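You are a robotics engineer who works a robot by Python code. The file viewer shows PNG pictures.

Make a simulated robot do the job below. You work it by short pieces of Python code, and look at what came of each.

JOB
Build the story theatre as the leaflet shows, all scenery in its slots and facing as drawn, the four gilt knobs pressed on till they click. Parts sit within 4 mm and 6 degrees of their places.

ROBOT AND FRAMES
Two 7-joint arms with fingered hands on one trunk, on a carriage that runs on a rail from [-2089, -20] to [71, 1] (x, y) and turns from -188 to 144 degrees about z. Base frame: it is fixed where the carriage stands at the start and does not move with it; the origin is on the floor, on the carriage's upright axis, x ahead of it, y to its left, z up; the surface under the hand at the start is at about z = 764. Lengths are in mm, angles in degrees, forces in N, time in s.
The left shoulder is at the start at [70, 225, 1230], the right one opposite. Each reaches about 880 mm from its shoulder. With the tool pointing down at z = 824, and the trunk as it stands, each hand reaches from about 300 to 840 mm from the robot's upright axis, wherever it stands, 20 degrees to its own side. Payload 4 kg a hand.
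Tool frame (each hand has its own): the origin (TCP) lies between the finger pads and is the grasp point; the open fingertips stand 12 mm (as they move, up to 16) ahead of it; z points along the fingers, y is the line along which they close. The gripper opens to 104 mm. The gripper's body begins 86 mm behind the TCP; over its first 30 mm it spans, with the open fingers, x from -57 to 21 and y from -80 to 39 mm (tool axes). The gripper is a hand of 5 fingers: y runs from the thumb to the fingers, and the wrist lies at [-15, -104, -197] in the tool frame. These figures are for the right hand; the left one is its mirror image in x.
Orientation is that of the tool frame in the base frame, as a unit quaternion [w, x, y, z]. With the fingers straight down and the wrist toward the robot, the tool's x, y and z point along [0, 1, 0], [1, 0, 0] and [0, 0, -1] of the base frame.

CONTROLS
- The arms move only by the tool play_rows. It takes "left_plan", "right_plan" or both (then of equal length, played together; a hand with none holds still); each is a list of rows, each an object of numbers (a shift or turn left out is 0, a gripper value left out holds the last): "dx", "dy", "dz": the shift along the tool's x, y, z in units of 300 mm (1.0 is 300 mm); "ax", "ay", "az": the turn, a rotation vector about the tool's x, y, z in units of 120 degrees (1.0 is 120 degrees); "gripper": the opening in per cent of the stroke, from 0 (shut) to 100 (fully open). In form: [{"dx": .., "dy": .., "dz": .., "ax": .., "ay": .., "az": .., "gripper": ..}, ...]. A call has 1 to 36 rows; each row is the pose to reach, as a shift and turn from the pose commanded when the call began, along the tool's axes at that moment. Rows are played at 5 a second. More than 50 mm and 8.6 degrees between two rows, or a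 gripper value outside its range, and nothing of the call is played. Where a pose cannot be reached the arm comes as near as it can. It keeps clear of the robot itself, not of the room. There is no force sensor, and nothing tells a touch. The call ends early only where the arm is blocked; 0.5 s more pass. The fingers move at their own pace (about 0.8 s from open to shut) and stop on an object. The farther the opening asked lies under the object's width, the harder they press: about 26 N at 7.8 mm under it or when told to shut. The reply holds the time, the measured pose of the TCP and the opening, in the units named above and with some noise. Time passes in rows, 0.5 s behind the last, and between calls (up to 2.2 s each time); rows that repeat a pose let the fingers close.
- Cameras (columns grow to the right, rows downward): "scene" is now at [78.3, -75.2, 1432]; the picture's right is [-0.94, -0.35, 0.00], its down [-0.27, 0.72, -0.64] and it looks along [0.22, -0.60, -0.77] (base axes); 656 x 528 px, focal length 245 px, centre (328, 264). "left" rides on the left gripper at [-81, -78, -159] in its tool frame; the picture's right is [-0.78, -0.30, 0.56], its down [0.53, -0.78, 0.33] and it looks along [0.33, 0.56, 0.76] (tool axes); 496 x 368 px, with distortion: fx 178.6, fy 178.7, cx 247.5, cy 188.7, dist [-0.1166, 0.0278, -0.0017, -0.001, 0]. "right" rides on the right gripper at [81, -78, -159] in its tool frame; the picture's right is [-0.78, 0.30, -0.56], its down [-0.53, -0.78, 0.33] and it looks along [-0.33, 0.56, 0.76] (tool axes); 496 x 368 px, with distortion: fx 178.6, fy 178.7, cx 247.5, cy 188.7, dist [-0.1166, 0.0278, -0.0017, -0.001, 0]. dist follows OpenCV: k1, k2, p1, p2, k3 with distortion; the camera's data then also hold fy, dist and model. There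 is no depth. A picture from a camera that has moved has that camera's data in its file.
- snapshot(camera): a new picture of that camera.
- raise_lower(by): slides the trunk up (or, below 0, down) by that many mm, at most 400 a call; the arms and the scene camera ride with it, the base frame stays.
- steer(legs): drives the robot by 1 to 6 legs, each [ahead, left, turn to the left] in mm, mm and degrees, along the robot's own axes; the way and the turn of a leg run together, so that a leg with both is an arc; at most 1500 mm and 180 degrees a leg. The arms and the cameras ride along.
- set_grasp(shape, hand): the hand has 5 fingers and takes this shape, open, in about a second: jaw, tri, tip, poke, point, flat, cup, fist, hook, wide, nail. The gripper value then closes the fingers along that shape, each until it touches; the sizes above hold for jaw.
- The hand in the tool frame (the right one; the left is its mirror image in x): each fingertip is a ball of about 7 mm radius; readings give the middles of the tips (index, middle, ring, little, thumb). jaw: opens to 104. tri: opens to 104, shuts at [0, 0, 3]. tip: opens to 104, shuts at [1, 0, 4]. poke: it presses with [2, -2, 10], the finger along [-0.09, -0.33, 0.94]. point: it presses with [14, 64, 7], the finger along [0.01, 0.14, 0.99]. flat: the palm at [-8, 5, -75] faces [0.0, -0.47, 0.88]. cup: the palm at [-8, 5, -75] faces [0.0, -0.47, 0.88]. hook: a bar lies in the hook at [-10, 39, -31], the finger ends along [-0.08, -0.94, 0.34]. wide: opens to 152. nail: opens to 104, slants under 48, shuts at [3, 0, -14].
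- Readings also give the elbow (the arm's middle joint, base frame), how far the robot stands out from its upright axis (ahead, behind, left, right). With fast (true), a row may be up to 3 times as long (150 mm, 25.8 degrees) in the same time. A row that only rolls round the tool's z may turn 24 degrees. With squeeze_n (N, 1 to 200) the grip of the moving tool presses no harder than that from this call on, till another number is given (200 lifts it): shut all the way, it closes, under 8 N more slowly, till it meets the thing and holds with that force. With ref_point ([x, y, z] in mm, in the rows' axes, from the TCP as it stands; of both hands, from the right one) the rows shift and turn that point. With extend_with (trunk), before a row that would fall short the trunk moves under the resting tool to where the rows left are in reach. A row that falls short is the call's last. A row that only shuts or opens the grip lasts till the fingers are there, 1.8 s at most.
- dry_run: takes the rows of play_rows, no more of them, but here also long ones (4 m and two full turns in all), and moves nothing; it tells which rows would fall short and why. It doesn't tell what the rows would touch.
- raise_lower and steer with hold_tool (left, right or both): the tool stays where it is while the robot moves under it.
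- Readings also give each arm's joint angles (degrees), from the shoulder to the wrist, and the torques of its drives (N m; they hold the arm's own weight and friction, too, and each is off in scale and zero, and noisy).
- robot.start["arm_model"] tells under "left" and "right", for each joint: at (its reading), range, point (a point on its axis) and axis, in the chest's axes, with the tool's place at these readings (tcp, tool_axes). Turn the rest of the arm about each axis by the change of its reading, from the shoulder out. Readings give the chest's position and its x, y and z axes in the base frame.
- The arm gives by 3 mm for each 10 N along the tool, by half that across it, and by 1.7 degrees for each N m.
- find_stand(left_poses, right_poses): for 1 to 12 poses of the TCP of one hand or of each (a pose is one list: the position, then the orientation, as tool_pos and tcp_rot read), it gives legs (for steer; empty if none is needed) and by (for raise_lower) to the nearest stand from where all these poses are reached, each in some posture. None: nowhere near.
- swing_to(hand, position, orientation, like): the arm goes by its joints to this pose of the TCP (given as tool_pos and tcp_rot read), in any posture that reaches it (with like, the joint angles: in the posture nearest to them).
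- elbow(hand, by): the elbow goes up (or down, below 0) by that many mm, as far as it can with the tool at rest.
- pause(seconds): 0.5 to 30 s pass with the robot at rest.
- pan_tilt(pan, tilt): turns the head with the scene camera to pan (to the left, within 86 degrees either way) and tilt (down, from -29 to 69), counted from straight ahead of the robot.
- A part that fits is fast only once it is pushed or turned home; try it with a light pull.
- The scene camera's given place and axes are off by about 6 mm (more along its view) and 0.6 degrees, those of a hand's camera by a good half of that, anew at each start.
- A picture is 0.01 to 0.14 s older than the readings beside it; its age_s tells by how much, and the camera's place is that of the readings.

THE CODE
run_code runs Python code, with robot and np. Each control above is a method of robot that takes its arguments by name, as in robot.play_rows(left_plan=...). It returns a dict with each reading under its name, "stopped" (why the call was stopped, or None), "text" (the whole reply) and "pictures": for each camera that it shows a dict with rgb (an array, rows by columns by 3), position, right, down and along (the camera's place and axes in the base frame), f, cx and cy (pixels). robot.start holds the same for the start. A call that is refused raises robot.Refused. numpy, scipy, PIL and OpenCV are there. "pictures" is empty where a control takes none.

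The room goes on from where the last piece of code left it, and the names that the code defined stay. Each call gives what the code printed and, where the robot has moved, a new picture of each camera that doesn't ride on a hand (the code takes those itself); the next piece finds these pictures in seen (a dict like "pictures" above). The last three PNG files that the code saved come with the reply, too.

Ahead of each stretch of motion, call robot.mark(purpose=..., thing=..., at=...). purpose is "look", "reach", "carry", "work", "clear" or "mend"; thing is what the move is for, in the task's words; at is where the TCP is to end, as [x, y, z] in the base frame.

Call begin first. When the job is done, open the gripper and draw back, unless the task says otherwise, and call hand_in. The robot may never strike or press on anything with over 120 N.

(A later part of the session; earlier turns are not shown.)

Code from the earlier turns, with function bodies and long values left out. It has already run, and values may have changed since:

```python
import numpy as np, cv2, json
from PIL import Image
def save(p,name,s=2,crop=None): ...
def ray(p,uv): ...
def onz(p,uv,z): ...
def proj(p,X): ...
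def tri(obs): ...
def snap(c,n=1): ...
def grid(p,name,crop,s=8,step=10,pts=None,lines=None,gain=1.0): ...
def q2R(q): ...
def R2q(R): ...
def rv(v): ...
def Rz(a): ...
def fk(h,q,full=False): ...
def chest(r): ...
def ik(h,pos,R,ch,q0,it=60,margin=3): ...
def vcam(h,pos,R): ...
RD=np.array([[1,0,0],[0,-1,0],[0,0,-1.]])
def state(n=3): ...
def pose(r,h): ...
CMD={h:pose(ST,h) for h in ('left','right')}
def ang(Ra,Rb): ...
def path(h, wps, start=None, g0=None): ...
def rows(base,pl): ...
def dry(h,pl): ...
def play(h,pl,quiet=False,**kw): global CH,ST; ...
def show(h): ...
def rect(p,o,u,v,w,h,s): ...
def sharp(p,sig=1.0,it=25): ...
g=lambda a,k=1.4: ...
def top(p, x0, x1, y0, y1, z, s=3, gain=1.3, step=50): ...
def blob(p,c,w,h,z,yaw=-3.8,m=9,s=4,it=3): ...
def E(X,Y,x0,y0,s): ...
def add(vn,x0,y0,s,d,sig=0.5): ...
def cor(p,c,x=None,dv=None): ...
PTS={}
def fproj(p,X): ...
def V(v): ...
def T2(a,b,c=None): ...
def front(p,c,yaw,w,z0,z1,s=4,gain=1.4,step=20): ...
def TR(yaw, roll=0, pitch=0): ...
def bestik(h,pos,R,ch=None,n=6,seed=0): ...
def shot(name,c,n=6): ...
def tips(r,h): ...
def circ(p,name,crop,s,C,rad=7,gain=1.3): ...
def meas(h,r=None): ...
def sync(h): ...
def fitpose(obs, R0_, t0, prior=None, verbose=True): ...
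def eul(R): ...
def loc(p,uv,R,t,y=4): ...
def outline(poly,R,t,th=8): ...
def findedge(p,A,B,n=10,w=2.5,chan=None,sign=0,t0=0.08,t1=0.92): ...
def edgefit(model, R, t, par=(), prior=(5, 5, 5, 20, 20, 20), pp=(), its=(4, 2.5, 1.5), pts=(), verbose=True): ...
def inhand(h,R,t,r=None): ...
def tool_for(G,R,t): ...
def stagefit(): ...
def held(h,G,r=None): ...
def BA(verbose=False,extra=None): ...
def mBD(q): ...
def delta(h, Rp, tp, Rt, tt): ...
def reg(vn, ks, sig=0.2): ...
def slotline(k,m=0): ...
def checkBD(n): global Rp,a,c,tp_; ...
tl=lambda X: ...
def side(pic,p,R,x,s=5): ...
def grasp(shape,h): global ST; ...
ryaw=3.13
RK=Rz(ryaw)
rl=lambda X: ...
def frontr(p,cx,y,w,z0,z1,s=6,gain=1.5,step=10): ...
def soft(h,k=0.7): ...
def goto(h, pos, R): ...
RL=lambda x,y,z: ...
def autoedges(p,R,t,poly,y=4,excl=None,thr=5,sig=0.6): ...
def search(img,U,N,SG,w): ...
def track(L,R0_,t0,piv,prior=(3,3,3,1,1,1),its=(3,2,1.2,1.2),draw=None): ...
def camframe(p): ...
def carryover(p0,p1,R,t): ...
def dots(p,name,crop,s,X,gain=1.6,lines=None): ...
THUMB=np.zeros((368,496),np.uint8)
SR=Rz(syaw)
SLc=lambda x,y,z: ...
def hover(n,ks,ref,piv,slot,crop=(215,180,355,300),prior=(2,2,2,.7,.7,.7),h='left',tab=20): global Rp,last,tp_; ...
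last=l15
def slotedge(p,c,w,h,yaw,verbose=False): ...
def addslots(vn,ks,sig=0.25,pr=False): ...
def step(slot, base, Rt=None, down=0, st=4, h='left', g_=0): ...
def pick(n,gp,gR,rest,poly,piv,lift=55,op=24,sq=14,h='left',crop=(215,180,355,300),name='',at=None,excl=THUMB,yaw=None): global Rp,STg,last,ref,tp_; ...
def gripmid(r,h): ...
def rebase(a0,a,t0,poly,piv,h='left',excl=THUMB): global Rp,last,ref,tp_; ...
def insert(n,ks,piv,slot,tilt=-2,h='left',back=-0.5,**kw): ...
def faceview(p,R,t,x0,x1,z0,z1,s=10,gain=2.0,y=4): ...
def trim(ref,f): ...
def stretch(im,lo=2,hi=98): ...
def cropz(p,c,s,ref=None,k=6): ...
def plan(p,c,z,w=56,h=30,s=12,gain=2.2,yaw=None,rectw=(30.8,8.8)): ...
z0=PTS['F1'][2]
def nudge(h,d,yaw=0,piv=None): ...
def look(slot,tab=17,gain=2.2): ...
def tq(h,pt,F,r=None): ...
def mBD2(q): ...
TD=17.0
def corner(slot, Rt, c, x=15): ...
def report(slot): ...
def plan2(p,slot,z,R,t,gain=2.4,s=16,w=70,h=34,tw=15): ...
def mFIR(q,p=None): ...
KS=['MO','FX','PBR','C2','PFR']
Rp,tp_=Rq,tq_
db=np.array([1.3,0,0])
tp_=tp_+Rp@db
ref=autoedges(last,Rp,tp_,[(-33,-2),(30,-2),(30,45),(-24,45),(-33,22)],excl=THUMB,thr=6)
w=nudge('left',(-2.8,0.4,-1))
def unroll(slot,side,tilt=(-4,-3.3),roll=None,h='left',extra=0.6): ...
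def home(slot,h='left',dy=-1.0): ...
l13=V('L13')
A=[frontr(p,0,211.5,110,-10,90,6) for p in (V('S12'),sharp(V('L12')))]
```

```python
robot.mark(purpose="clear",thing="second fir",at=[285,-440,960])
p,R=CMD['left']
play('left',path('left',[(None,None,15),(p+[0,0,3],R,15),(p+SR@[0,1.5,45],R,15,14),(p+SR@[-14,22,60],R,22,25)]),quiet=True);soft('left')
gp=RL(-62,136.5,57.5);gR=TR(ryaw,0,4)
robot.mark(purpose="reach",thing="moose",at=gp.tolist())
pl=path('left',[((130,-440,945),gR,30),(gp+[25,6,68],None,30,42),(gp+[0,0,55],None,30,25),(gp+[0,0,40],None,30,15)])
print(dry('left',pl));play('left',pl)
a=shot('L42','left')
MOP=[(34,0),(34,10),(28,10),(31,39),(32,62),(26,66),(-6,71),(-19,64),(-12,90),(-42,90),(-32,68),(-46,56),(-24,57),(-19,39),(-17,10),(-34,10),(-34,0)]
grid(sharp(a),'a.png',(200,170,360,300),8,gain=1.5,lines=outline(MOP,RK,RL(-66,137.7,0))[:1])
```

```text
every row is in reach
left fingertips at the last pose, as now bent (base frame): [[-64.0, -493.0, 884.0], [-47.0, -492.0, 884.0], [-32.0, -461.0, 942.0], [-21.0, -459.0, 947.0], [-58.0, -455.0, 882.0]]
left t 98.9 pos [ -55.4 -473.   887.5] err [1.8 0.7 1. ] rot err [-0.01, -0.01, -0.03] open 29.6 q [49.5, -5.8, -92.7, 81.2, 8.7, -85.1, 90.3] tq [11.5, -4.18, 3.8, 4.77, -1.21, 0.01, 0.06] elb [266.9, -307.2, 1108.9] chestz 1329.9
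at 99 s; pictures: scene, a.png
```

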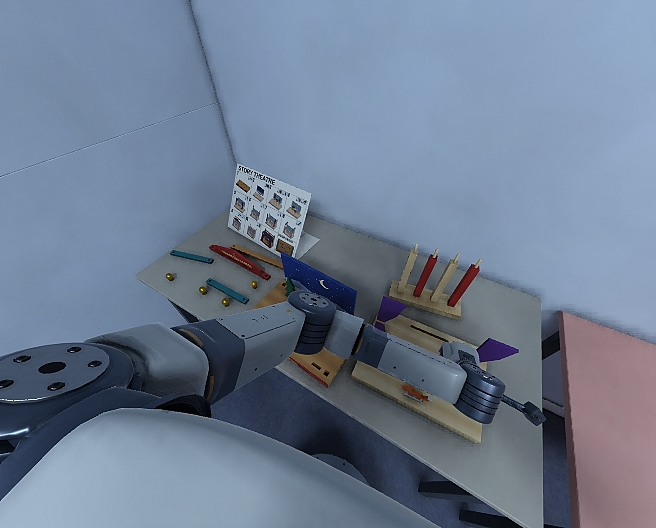

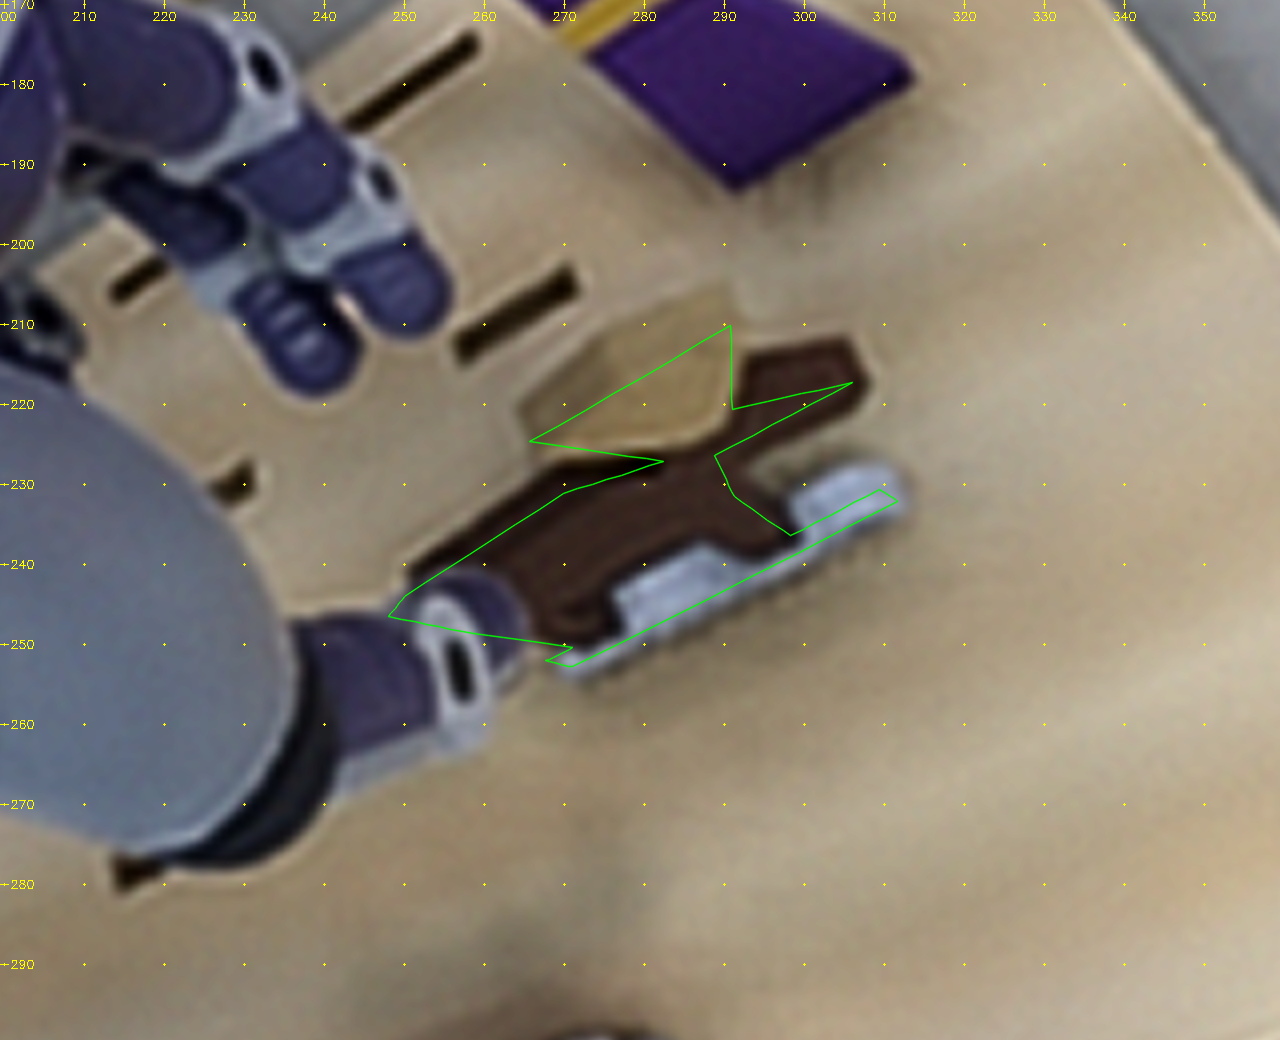

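```python
gp=RL(-62,138.2,57.5)
MOM=[(-50,-6),(40,-6),(40,62),(-50,62)]
pick('43',gp,gR,RL(-66,139.3,0),MOM,(4,0,54),name='moose',at=PTS['MO']+[4,0,58],sq=18,lift=55)
```

```text
left t 99.9 pos [ -58.3 -473.9  845.6] err [ 0.7 -1.2  0.1] rot err [-0.05, -0.05, -0.05] open 23.5 q [44.4, -6.9, -92.0, 74.8, 3.6, -79.9, 89.6] tq [10.58, -5.0, 3.17, 4.93, -1.21, 0.06, 0.04] elb [258.1, -287.6, 1088.8] chestz 1329.6
left t 101.7 pos [ -58.1 -474.1  845.9] err [ 0.9 -1.4  0.4] rot err [-0.05, -0.05, -0.05] open 1.7 q [44.4, -6.8, -92.0, 74.8, 3.5, -80.0, 89.7] tq [10.33, -5.4, 3.25, 5.22, -0.93, 0.04, 0.02] elb [260.5, -285.3, 1089.1] chestz 1329.6
[[-9.8, 5.9, 3.9], [8.9, 7.3, 3.8], [24.9, -6.9, -61.4], [35.9, -7.6, -66.9], [0.2, -11.2, 3.8]]
left t 103.2 pos [ -58.8 -473.7  899.2] err [ 0.2 -1.  -1.3] rot err [-0.05, -0.05, -0.05] open 1.7 q [47.1, -6.1, -88.3, 82.3, 5.9, -87.0, 86.3] tq [11.19, -5.23, 3.67, 4.66, -1.06, 0.11, -0.04] elb [266.6, -300.0, 1099.2] chestz 1329.5
[[-9.9, 5.3, 3.1], [9.6, 6.8, 4.5], [25.6, -4.7, -65.3], [37.3, -5.8, -71.3], [0.2, -11.2, 3.8]]
rack slot (array([-65.9, 138.3,   0. ]), np.float64(31.5), np.float64(8.4))
track [(143, 177, 0.54)] x [0.1, 1.61, -2.31, -0.13, 0.44, -0.09]
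eul [-2.4  0.1  1.6] [-68.3 138.1  54.3]
at 103 s; pictures: scene, b.png, a.png
```

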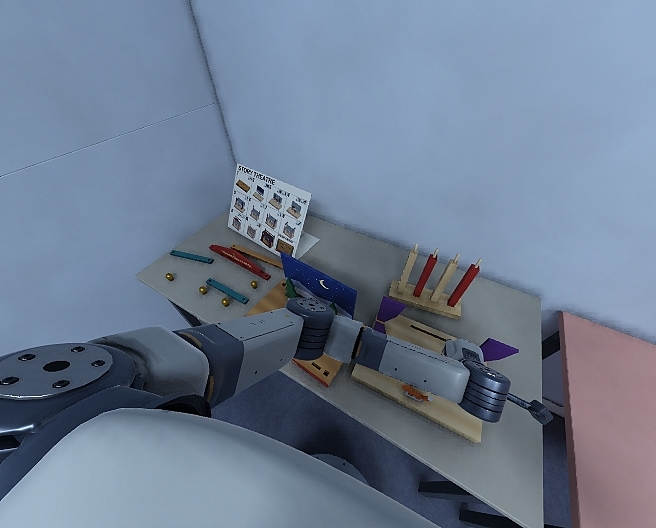

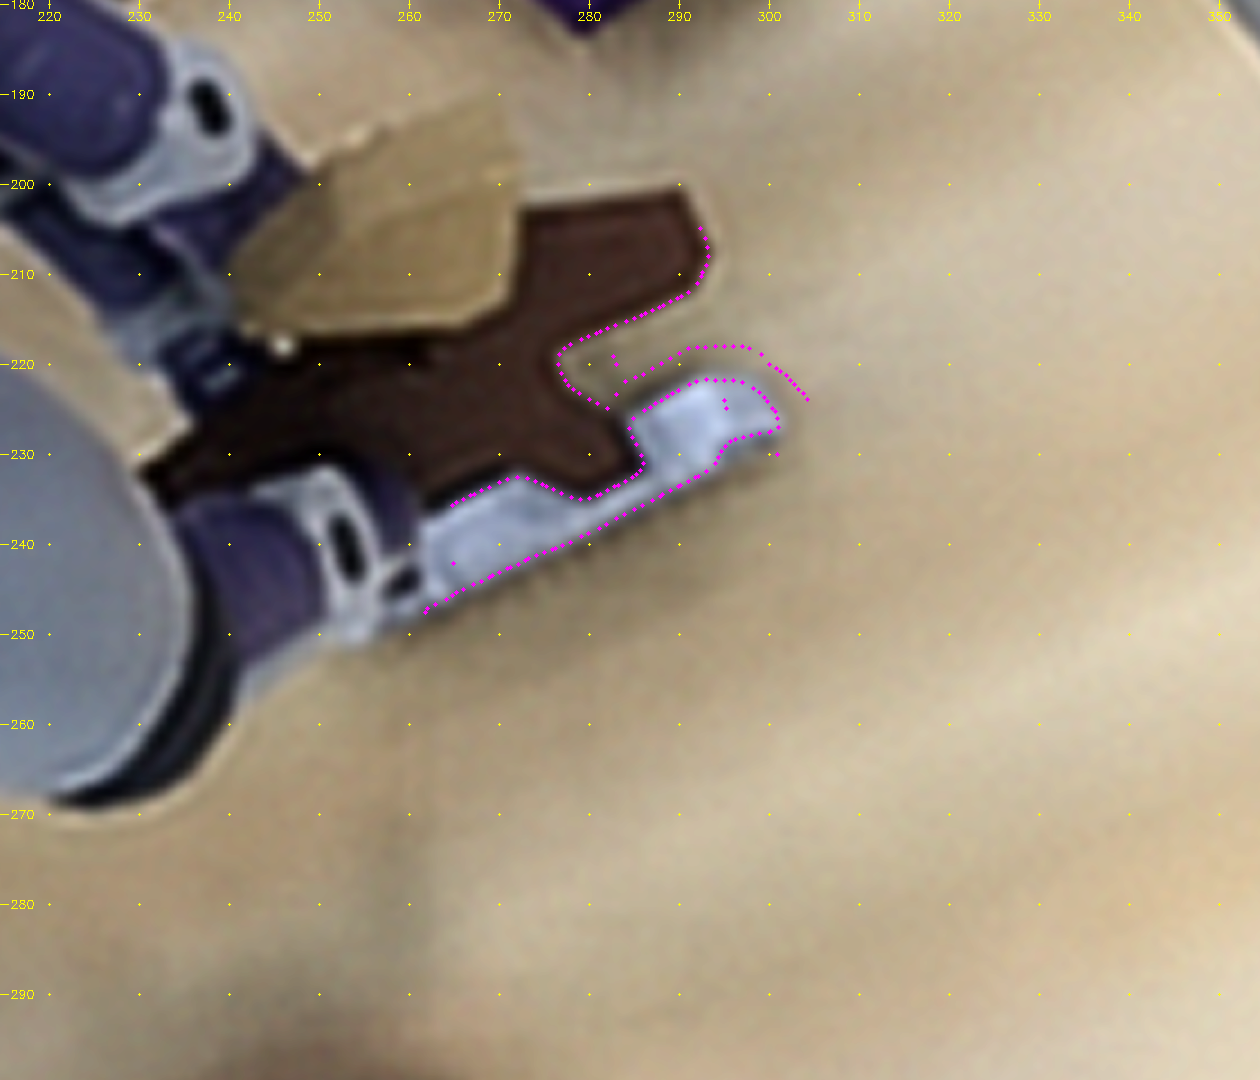

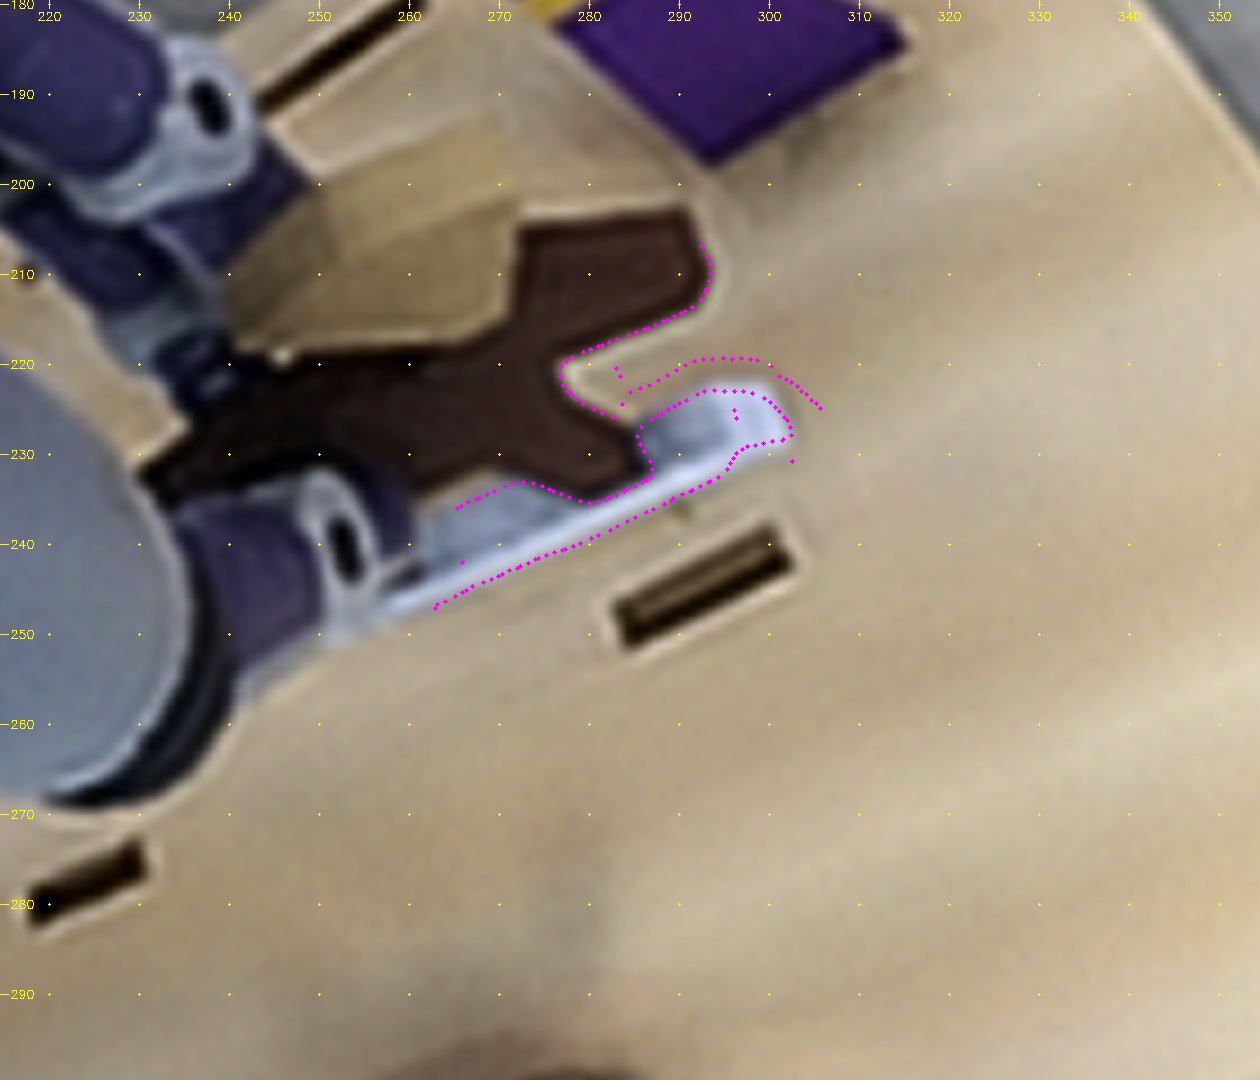

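```python
rebase(V('L43g'),V('L43l'),RL(-66,138.8,0),MOM,(4,0,54))
G=inhand('left',Rp,tp_);soft('left')
Rt=SR@rv([-3.5,0,0])@rv([0,-7,0])
w0=tool_for(G,RK,(70,-462,846));w1=tool_for(G,Rz(0),(200,-400,846));w3=tool_for(G,Rt,corner('MO',Rt,(-35,26,30),-15));w4=tool_for(G,Rt,corner('MO',Rt,(-12.5,0,16),-15));w5=tool_for(G,Rt,corner('MO',Rt,(-12.5,0,6),-15))
pl=path('left',[(*w0,0,34),(*w1,0,42),(*w3,0,42),(*w4,0,17),(*w5,0,5)])
print(dry('left',pl),'tool',eul(SR.T@w5[1]@RD.T),'fir in tool',w5[1].T@(SLc(78,-42,135)-w5[0]))
play('left',pl)
KS=['FX','C1','C2','PFR','PFL']
hover('44',KS,ref,(4,0,54),'MO',prior=(3,2,4,.3,.3,.3));report('MO')
Image.fromarray(plan2(sharp(last,1.0,15),'MO',z0,Rp,tp_,w=90,s=14)).save('b.png')
Image.fromarray(faceview(sharp(last,1.0,15),Rp,tp_,-50,50,-30,70,9)).save('c.png')
```

```text
grip at [ 2.9 -0.6 52.9] tilt 0.6
track [(143, 176, 0.54)] x [0.08, 1.66, -2.33, -0.08, 0.49, -0.08]
eul [-2.4  0.7  1.7] [-68.3 137.5  54.3]
every row is in reach
left fingertips at the last pose, as now bent (base frame): [[427.0, -432.0, 868.0], [447.0, -434.0, 871.0], [452.0, -412.0, 939.0], [463.0, -410.0, 946.0], [437.0, -416.0, 868.0]] tool [ 1.7 -8.6 -8.6] fir in tool [ 36.7  54.7 -41.8]
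left t 107.5 pos [ 435.6 -427.3  871.9] err [-0.6 -0.5 -0.7] rot err [0.09, 0.27, 0.34] open 1.8 q [45.9, 69.9, -93.6, 113.6, -5.0, -45.2, 84.7] tq [7.57, 4.44, 3.9, 3.57, -0.75, -0.12, -0.01] elb [614.5, -112.2, 1233.0] chestz 1330.4
L44 dv [-0.08, 0.54, -0.1, 0.04, 0.01, 0.0] res 0.05
track [(162, 170, 0.37)] x [0.13, -1.37, 2.12, 0.82, -0.1, 0.34]
piece eul [ 2.4 -3.1 -8.1] base offset [ 2.5  3.  23.9] tab end offset [5.4 2.  4.1]
low corners [array([19.8,  2.9,  9.2]), array([-9.9,  1.4,  4.9])]
at 107 s; pictures: scene, a.png, b.png, c.png
```

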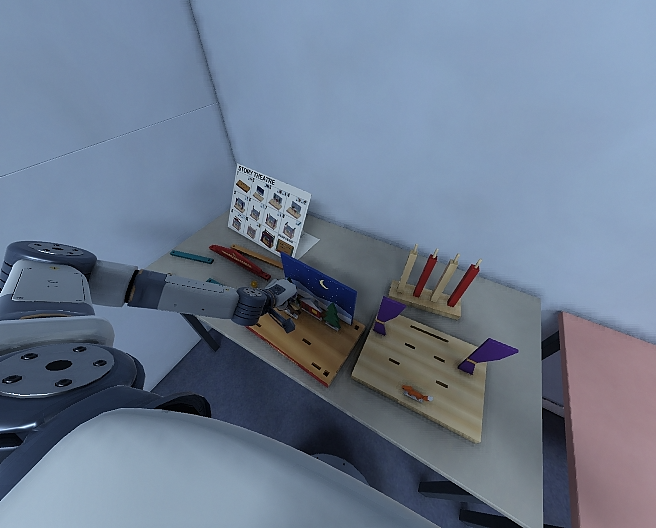

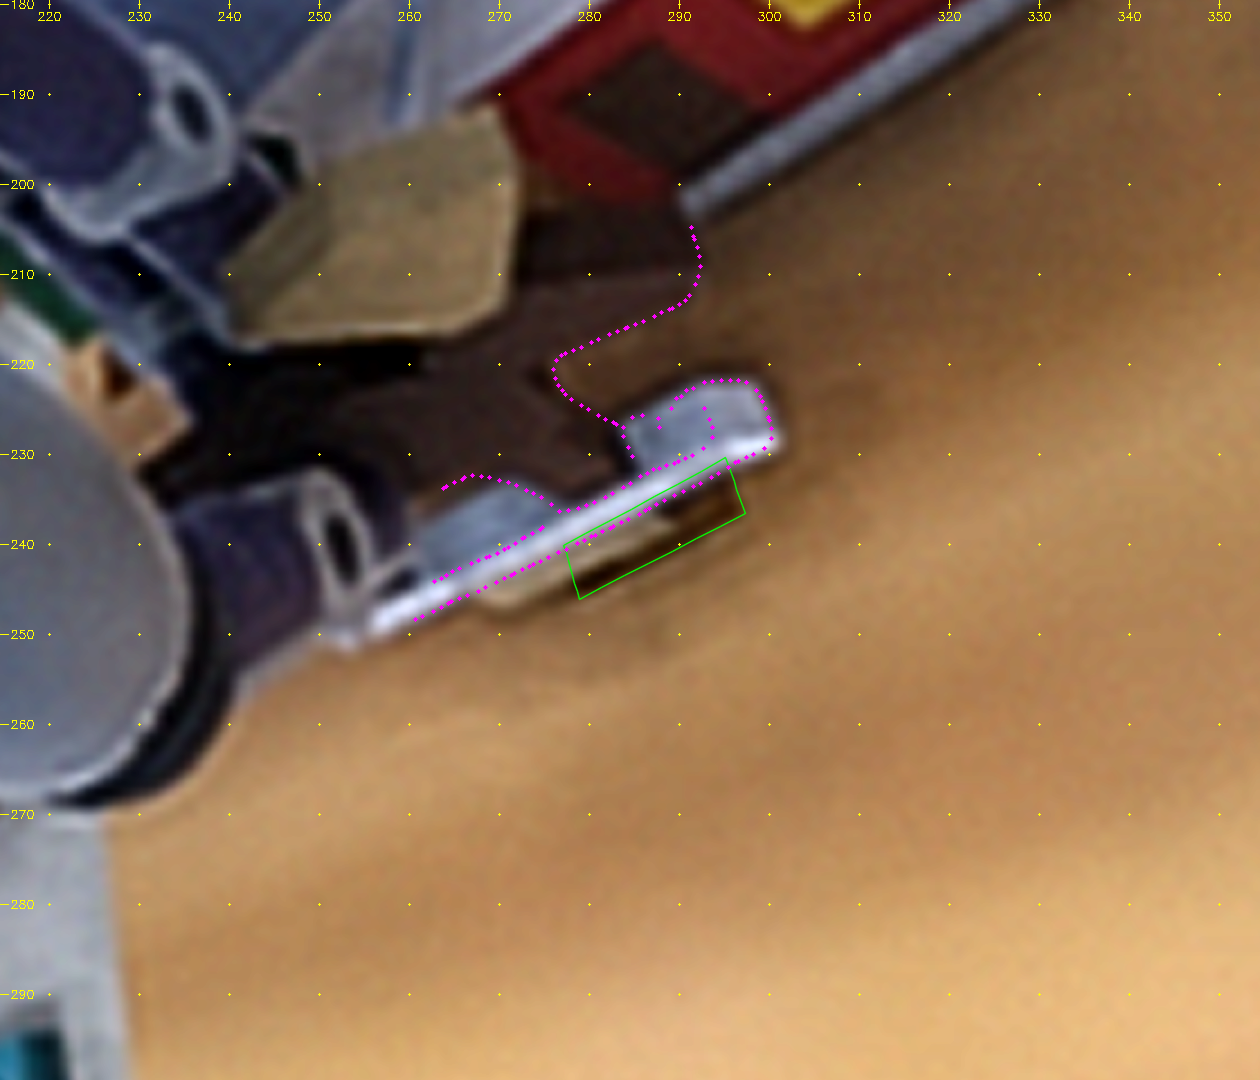

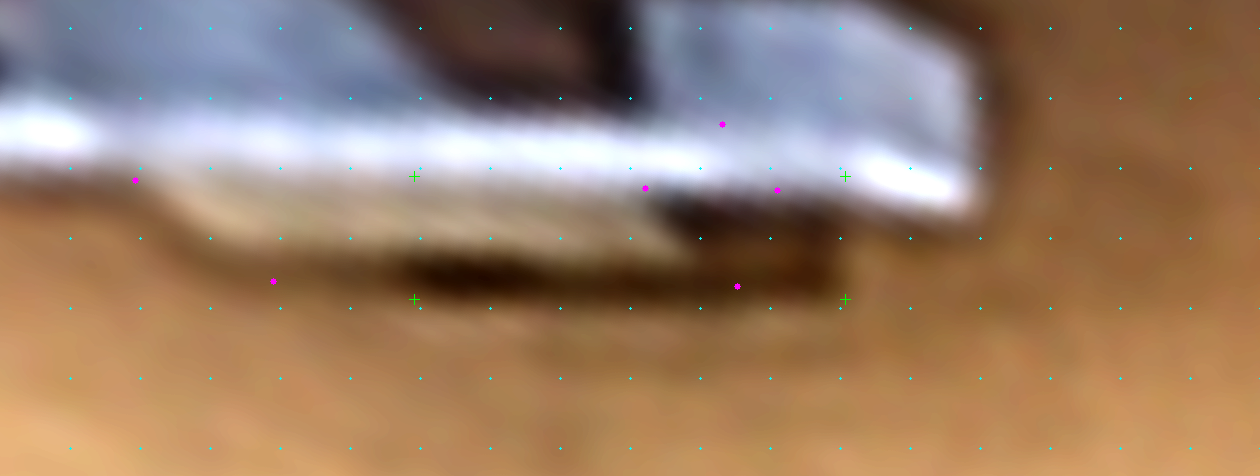

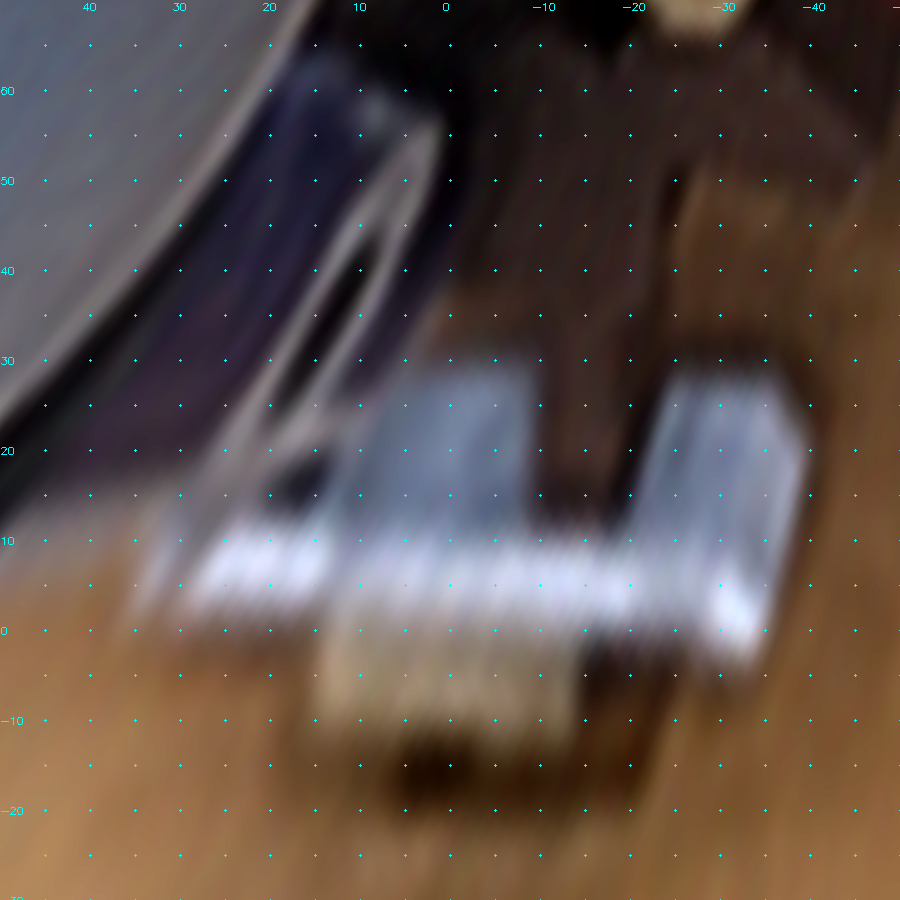

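```python
Rp=Rp@Rz(-1.2);tp_=tp_+Rp@[0.5,0,0]
ref=autoedges(last,Rp,tp_,[(-42,-6),(30,-4),(30,34),(-42,34)],excl=THUMB,thr=7)
Rt=SR@rv([-3.2,0,0])@rv([0,-7.5,0])
w=delta('left',Rp,tp_,Rt,corner('MO',Rt,(-12.8,0,1.5),-15))
play('left',path('left',[(*w,0,8)]))
hover('45',KS,ref,(4,0,54),'MO',prior=(3,2,4,.3,.3,.3));report('MO')
Image.fromarray(plan2(sharp(last,1.0,15),'MO',z0,Rp,tp_,w=90,s=14)).save('b.png')
```

```text
left t 108.0 pos [ 432.7 -429.3  867.3] err [-0.8 -1.1 -1.7] rot err [0.06, 0.18, -0.14] open 1.8 q [45.5, 69.6, -93.6, 112.9, -6.1, -43.3, 84.8] tq [6.93, 4.49, 4.0, 3.44, -0.99, -0.13, 0.08] elb [613.5, -114.1, 1234.1] chestz 1330.4
L45 dv [0.14, 0.23, -0.3, 0.02, -0.0, -0.04] res 0.11
track [(127, 127, 0.13)] x [0.01, -0.1, 0.06, -0.03, -0.02, -0.01]
piece eul [-0.2 -3.1 -7.7] base offset [-1.1  1.2 20.1] tab end offset [1.6 0.1 0.3]
low corners [array([16.1,  0.3,  5.3]), array([-13.7,   0.2,   1.3])]
at 108 s; pictures: scene, a.png, b.png
```

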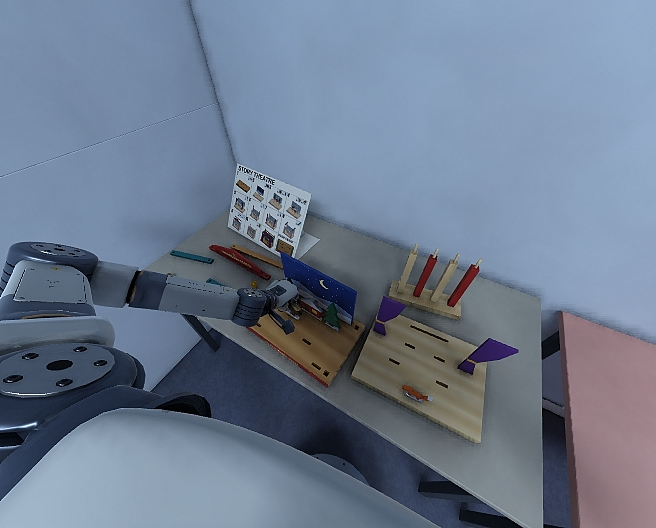

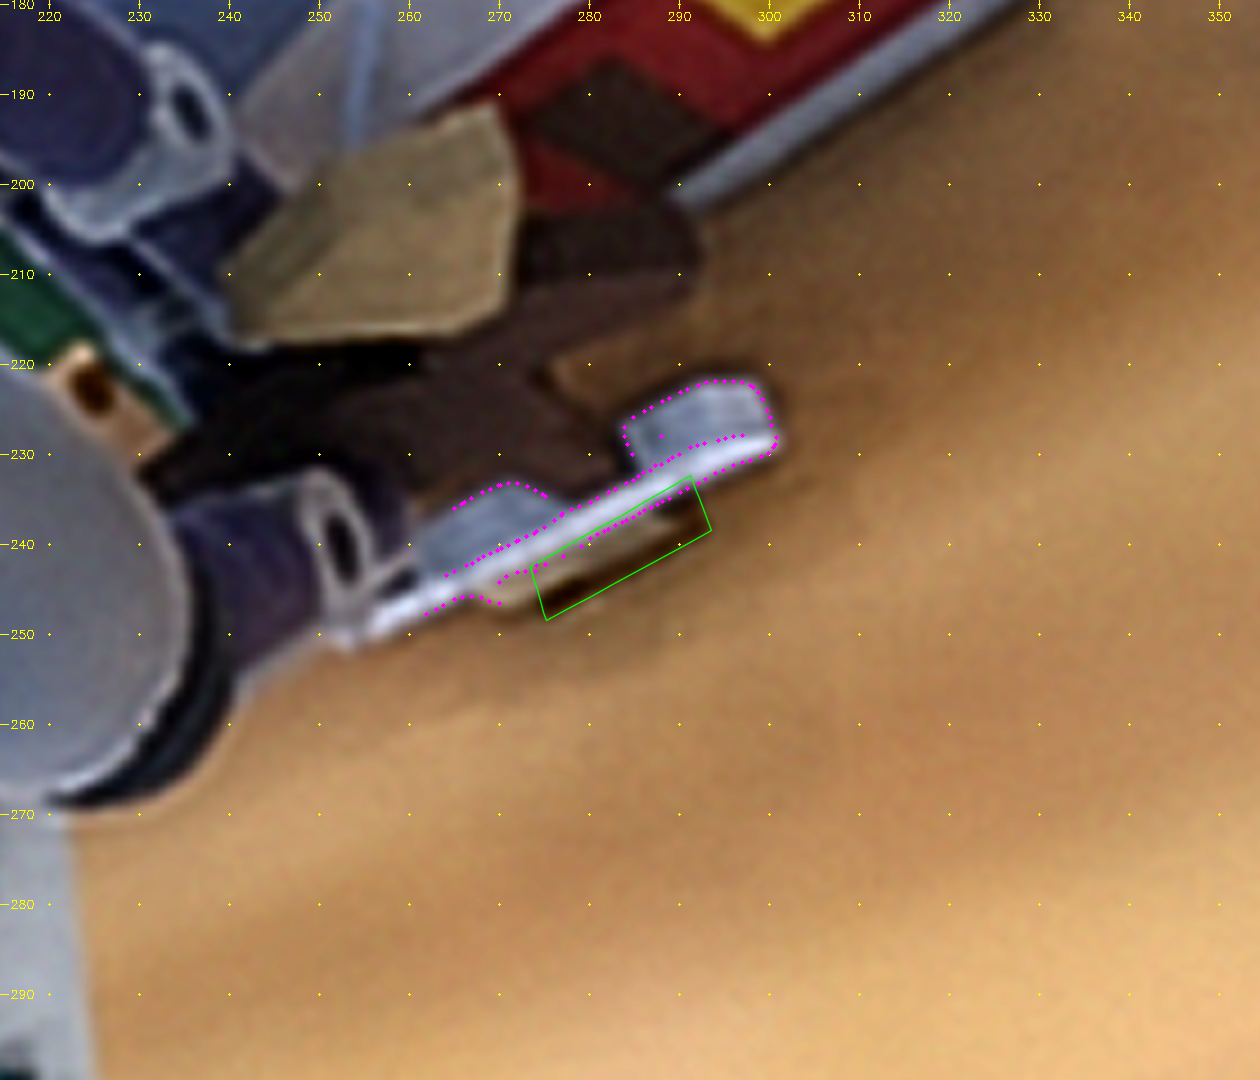

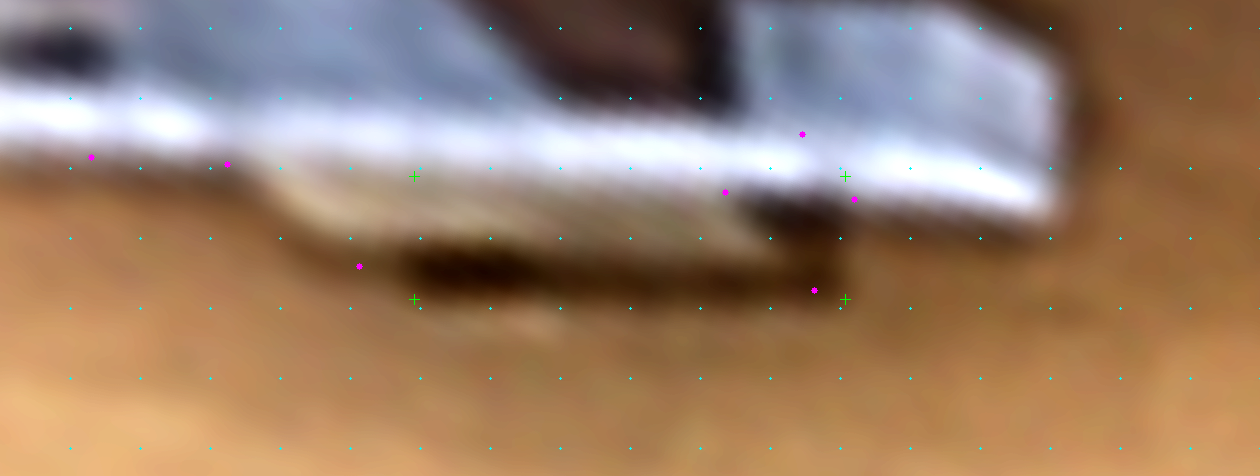

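```python
def finish(n,slot,side,piv,tilt=(-3.2,-2.6),h='left',d=(0,0),dy=-0.7,**kw):
    pr=(3,2,4,.3,.3,.3);c=SR.T@(tp_+Rp@[15*side,0,-TD]-PTS[slot])
    w=nudge(h,(d[0],d[1],-c[2]-3.7));play(h,path(h,[(*w,0,2.6)]))
    hover(n+'a',KS,ref,piv,slot,prior=pr,h=h,**kw);report(slot);c=SR.T@(tp_+Rp@[15*side,0,-TD]-PTS[slot])
    if c[2]>-2 or abs(c[1])>1.5: print('not in');return
    unroll(slot,side,tilt,h=h);hover(n+'b',KS,ref,piv,slot,prior=pr,h=h,**kw);report(slot)
    if tp_[2]-z0>12.5: print('not in');return
    home(slot,h,dy);hover(n+'c',KS,ref,piv,slot,prior=pr,h=h,**kw)
finish('46','MO',-1,(4,0,54),d=(0.3,0))
```

```text
left t 108.8 pos [ 433.5 -428.1  864.1] err [-0.3  0.2  0.1] rot err [0.06, 0.18, -0.14] open 1.8 q [44.9, 69.5, -93.5, 112.2, -7.1, -42.8, 85.5] tq [7.13, 5.62, 3.89, 2.96, -0.78, -0.11, 0.02] elb [616.4, -112.4, 1231.2] chestz 1330.4
L46a dv [-0.65, 0.76, -0.35, 0.05, 0.06, -0.0] res 0.06
track [(127, 127, 0.29)] x [-0.85, -0.49, 1.05, 0.06, 0.14, -0.07]
piece eul [ 0.7 -4.  -8.3] base offset [ 1.4  2.  15.6] tab end offset [ 4.2  0.6 -4.1]
low corners [array([18.7,  1.1,  1. ]), array([-11. ,   0.5,  -3.3])]
left t 110.5 pos [ 440.7 -430.   858.5] err [0.2 1.5 0.6] rot err [-0.03, 0.07, 0.16] open 1.6 q [45.0, 71.5, -92.5, 107.8, -2.9, -29.8, 87.2] tq [7.04, 5.48, 4.1, 2.81, -0.67, 0.08, 0.03] elb [620.8, -101.0, 1241.6] chestz 1330.4
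L46b dv [-0.34, 0.62, 0.42, 0.04, 0.0, -0.02] res 0.13
track [(123, 127, 0.33)] x [0.22, 0.82, -1.42, -0.05, -0.23, 0.05]
piece eul [-1.1 -2.6  0.7] base offset [-0.5  1.1  8.8] tab end offset [ -0.8   0.2 -11.2]
low corners [array([14.3,  0.1, -8.3]), array([-15.7,   0.7,  -8. ])]
left t 111.5 pos [ 440.6 -431.6  850.4] err [-0.1  0.6  2.1] rot err [-0.03, 0.07, 0.16] open 1.6 q [44.0, 70.4, -92.0, 106.2, -4.1, -29.5, 88.1] tq [6.66, 5.26, 4.01, 2.61, -0.66, 0.14, 0.03] elb [621.4, -110.4, 1238.0] chestz 1330.4
L46c dv [0.42, 0.2, -0.09, 0.02, -0.02, 0.04] res 0.06
track [(105, 127, 0.47)] x [0.38, 0.17, -0.1, 0.12, 0.48, -0.11]
piece eul [-1.2 -2.2  0.9] base offset [-0.3  0.4  0.9] tab end offset [ -0.6  -0.4 -19. ]
at 112 s; pictures: scene, a.png
```

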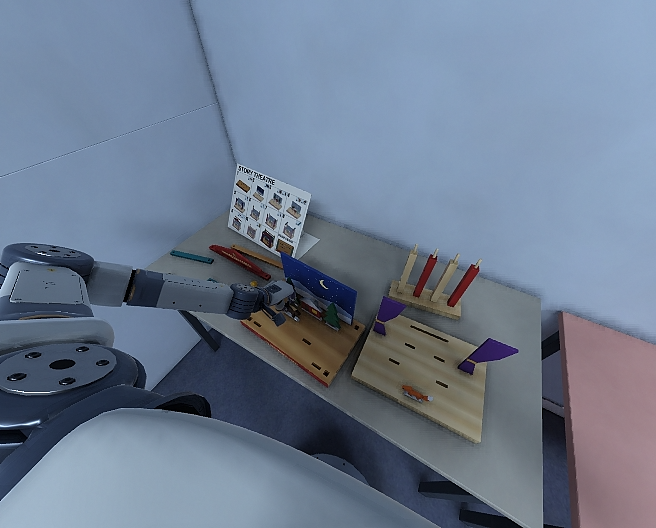

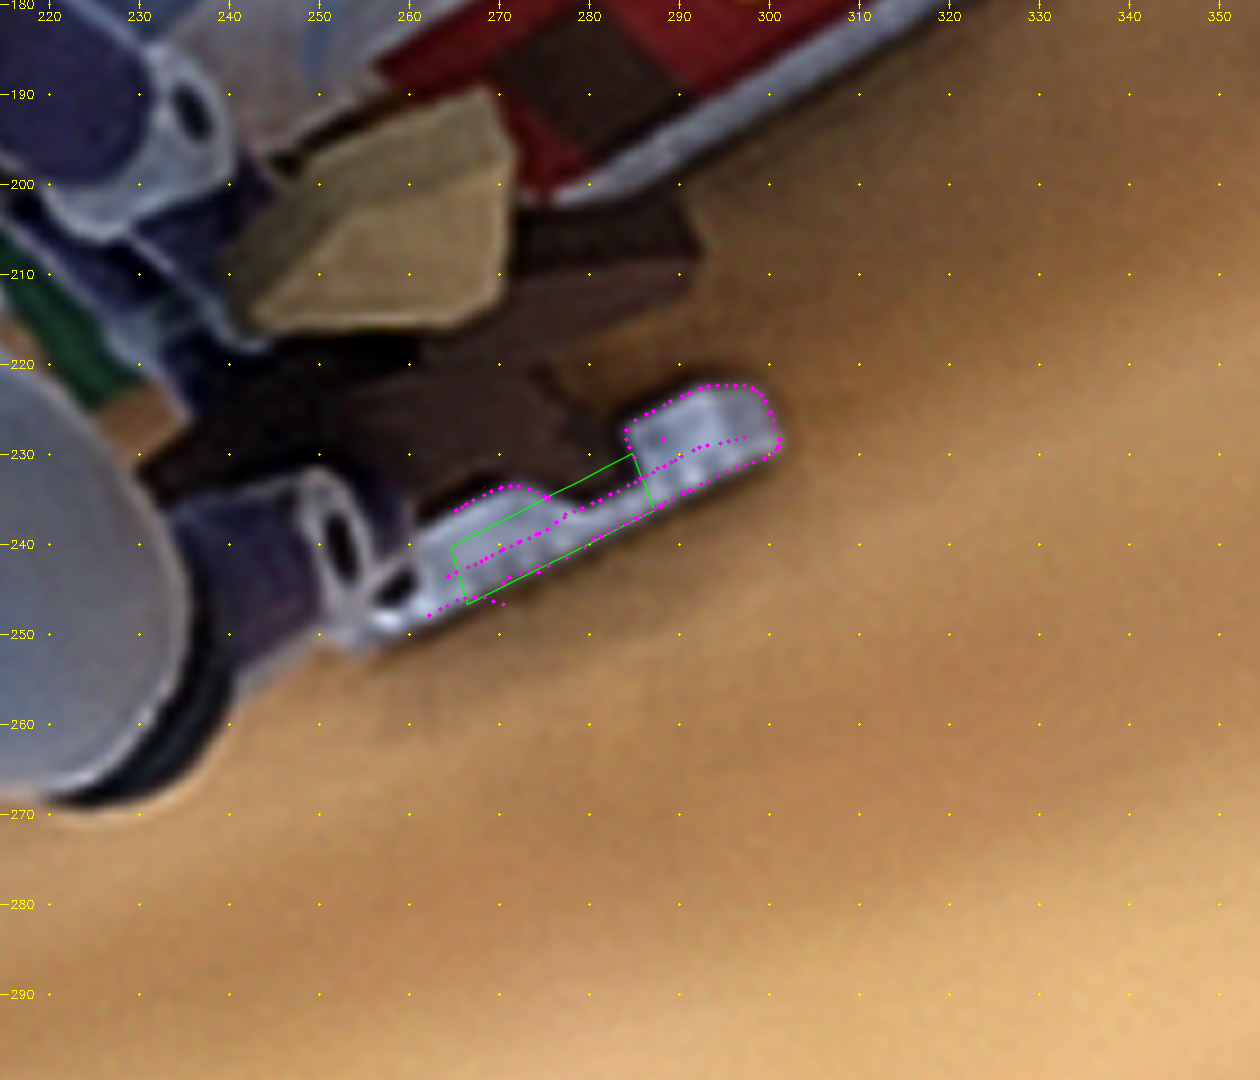

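```python
robot.mark(purpose="clear",thing="moose",at=[425,-410,910])
p,R=CMD['left']
play('left',path('left',[(None,None,16),(p+[0,0,2],R,16),(p+SR@[0,2,48],R,16,16),(p+SR@[-16,20,62],R,22,26)]),quiet=True);soft('left')
gp=RL(-2.5,207.5,33.5);gR=TR(ryaw,4,4)
robot.mark(purpose="reach",thing="fox",at=gp.tolist())
pl=path('left',[((220,-395,905),TR(0,4,4),30),(gp+[25,2,62],gR,30,42),(gp+[0,0,50],None,30,28),(gp+[0,0,38],None,30,15)])
print(dry('left',pl));play('left',pl)
a=shot('L47','left')
FXP=[(22,0),(22,9),(14,9),(15,28),(24,34),(37,38),(21,57),(14,40),(-17,39),(-26,47),(-38,52),(-34,36),(-18,28),(-17,9),(-23,9),(-23,0)]
grid(sharp(a),'a.png',(200,170,360,300),8,gain=1.5,lines=outline(FXP,RK,RL(-1,208.5,0))[:1])
```

```text
every row is in reach
left fingertips at the last pose, as now bent (base frame): [[-10.0, -416.0, 858.0], [8.0, -415.0, 860.0], [18.0, -385.0, 918.0], [28.0, -383.0, 925.0], [-3.0, -377.0, 857.0]]
left t 117.0 pos [  -4.3 -398.4  861.6] err [-2.7  1.1  1.1] rot err [0.11, -0.14, -0.05] open 31.7 q [41.3, 1.9, -95.4, 95.0, 0.2, -94.8, 91.1] tq [9.27, -4.14, 3.05, 5.6, -1.15, 0.02, 0.03] elb [309.8, -269.5, 1073.6] chestz 1330.5
at 117 s; pictures: scene, a.png
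```

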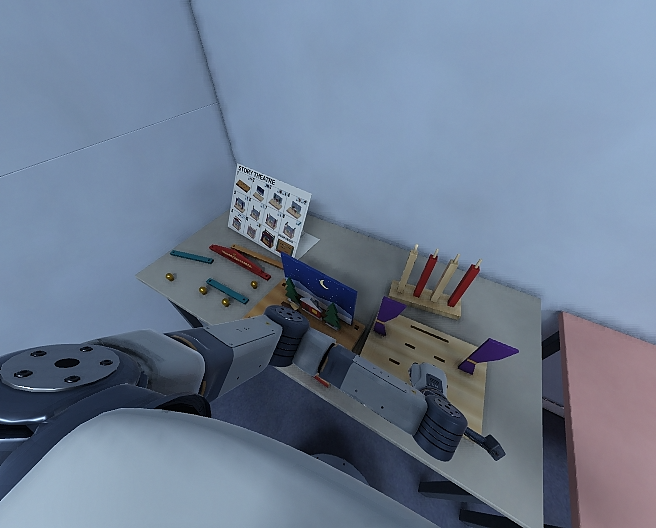

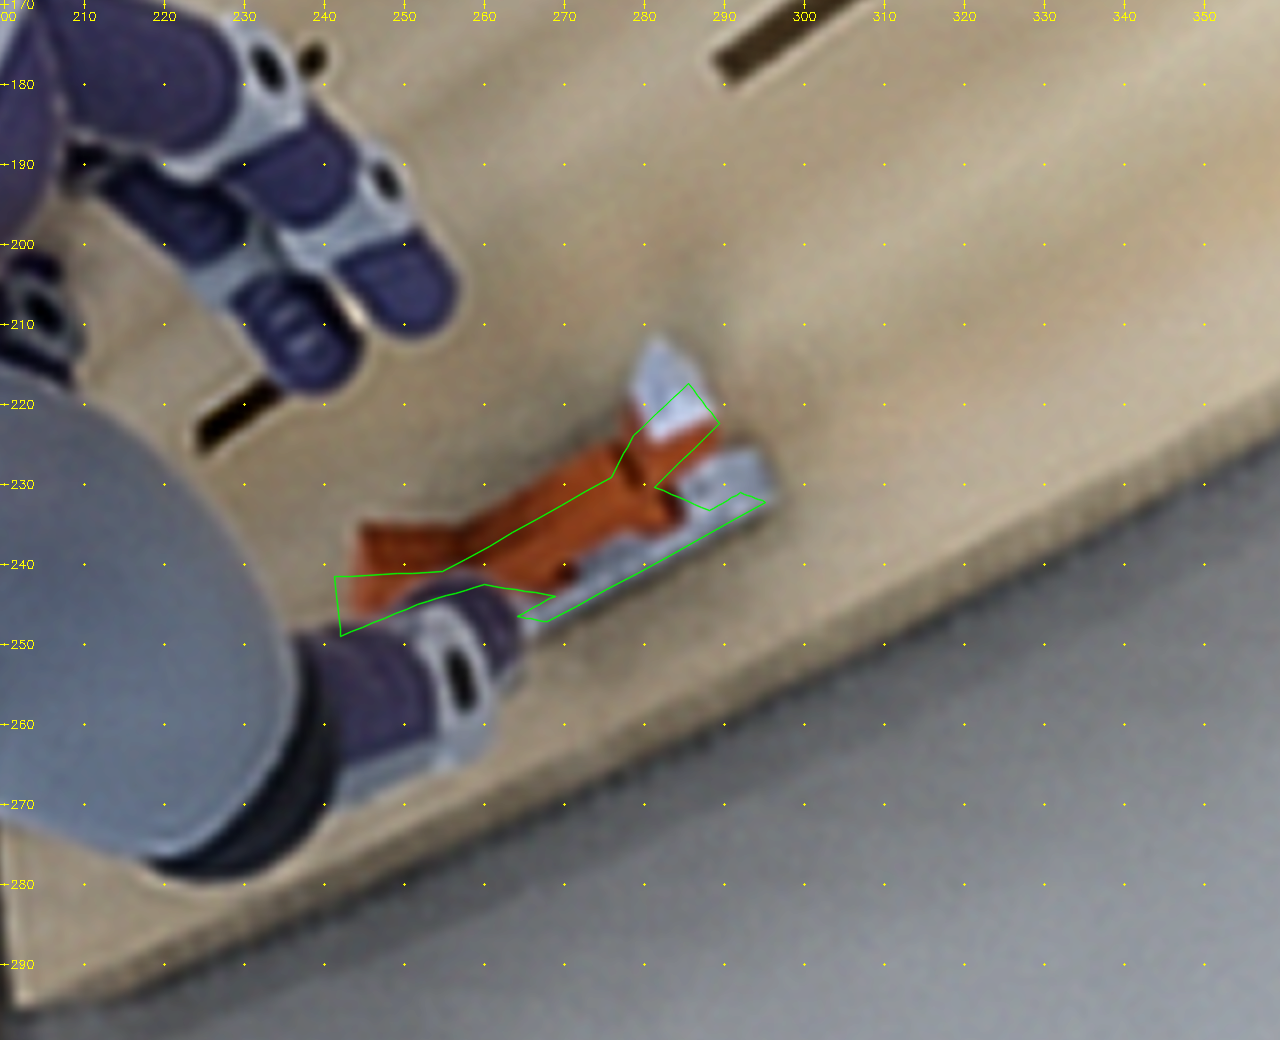

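```python
import inspect
a=V('L47')
rest=RL(-1,208.3,0)
grid(sharp(a),'a.png',(180,150,400,330),5,lines=[[rest+RK@[x,4,z] for x,z in FXP+FXP[:1]]],gain=1.6)
s=shot('S48','scene',4);save(s,'b.png',s=2) if False else Image.fromarray(np.clip(s['rgb'],0,255).astype(np.uint8)).resize((1312,1056)).save('b.png')
```

```text
at 117 s; pictures: a.png, b.png
```

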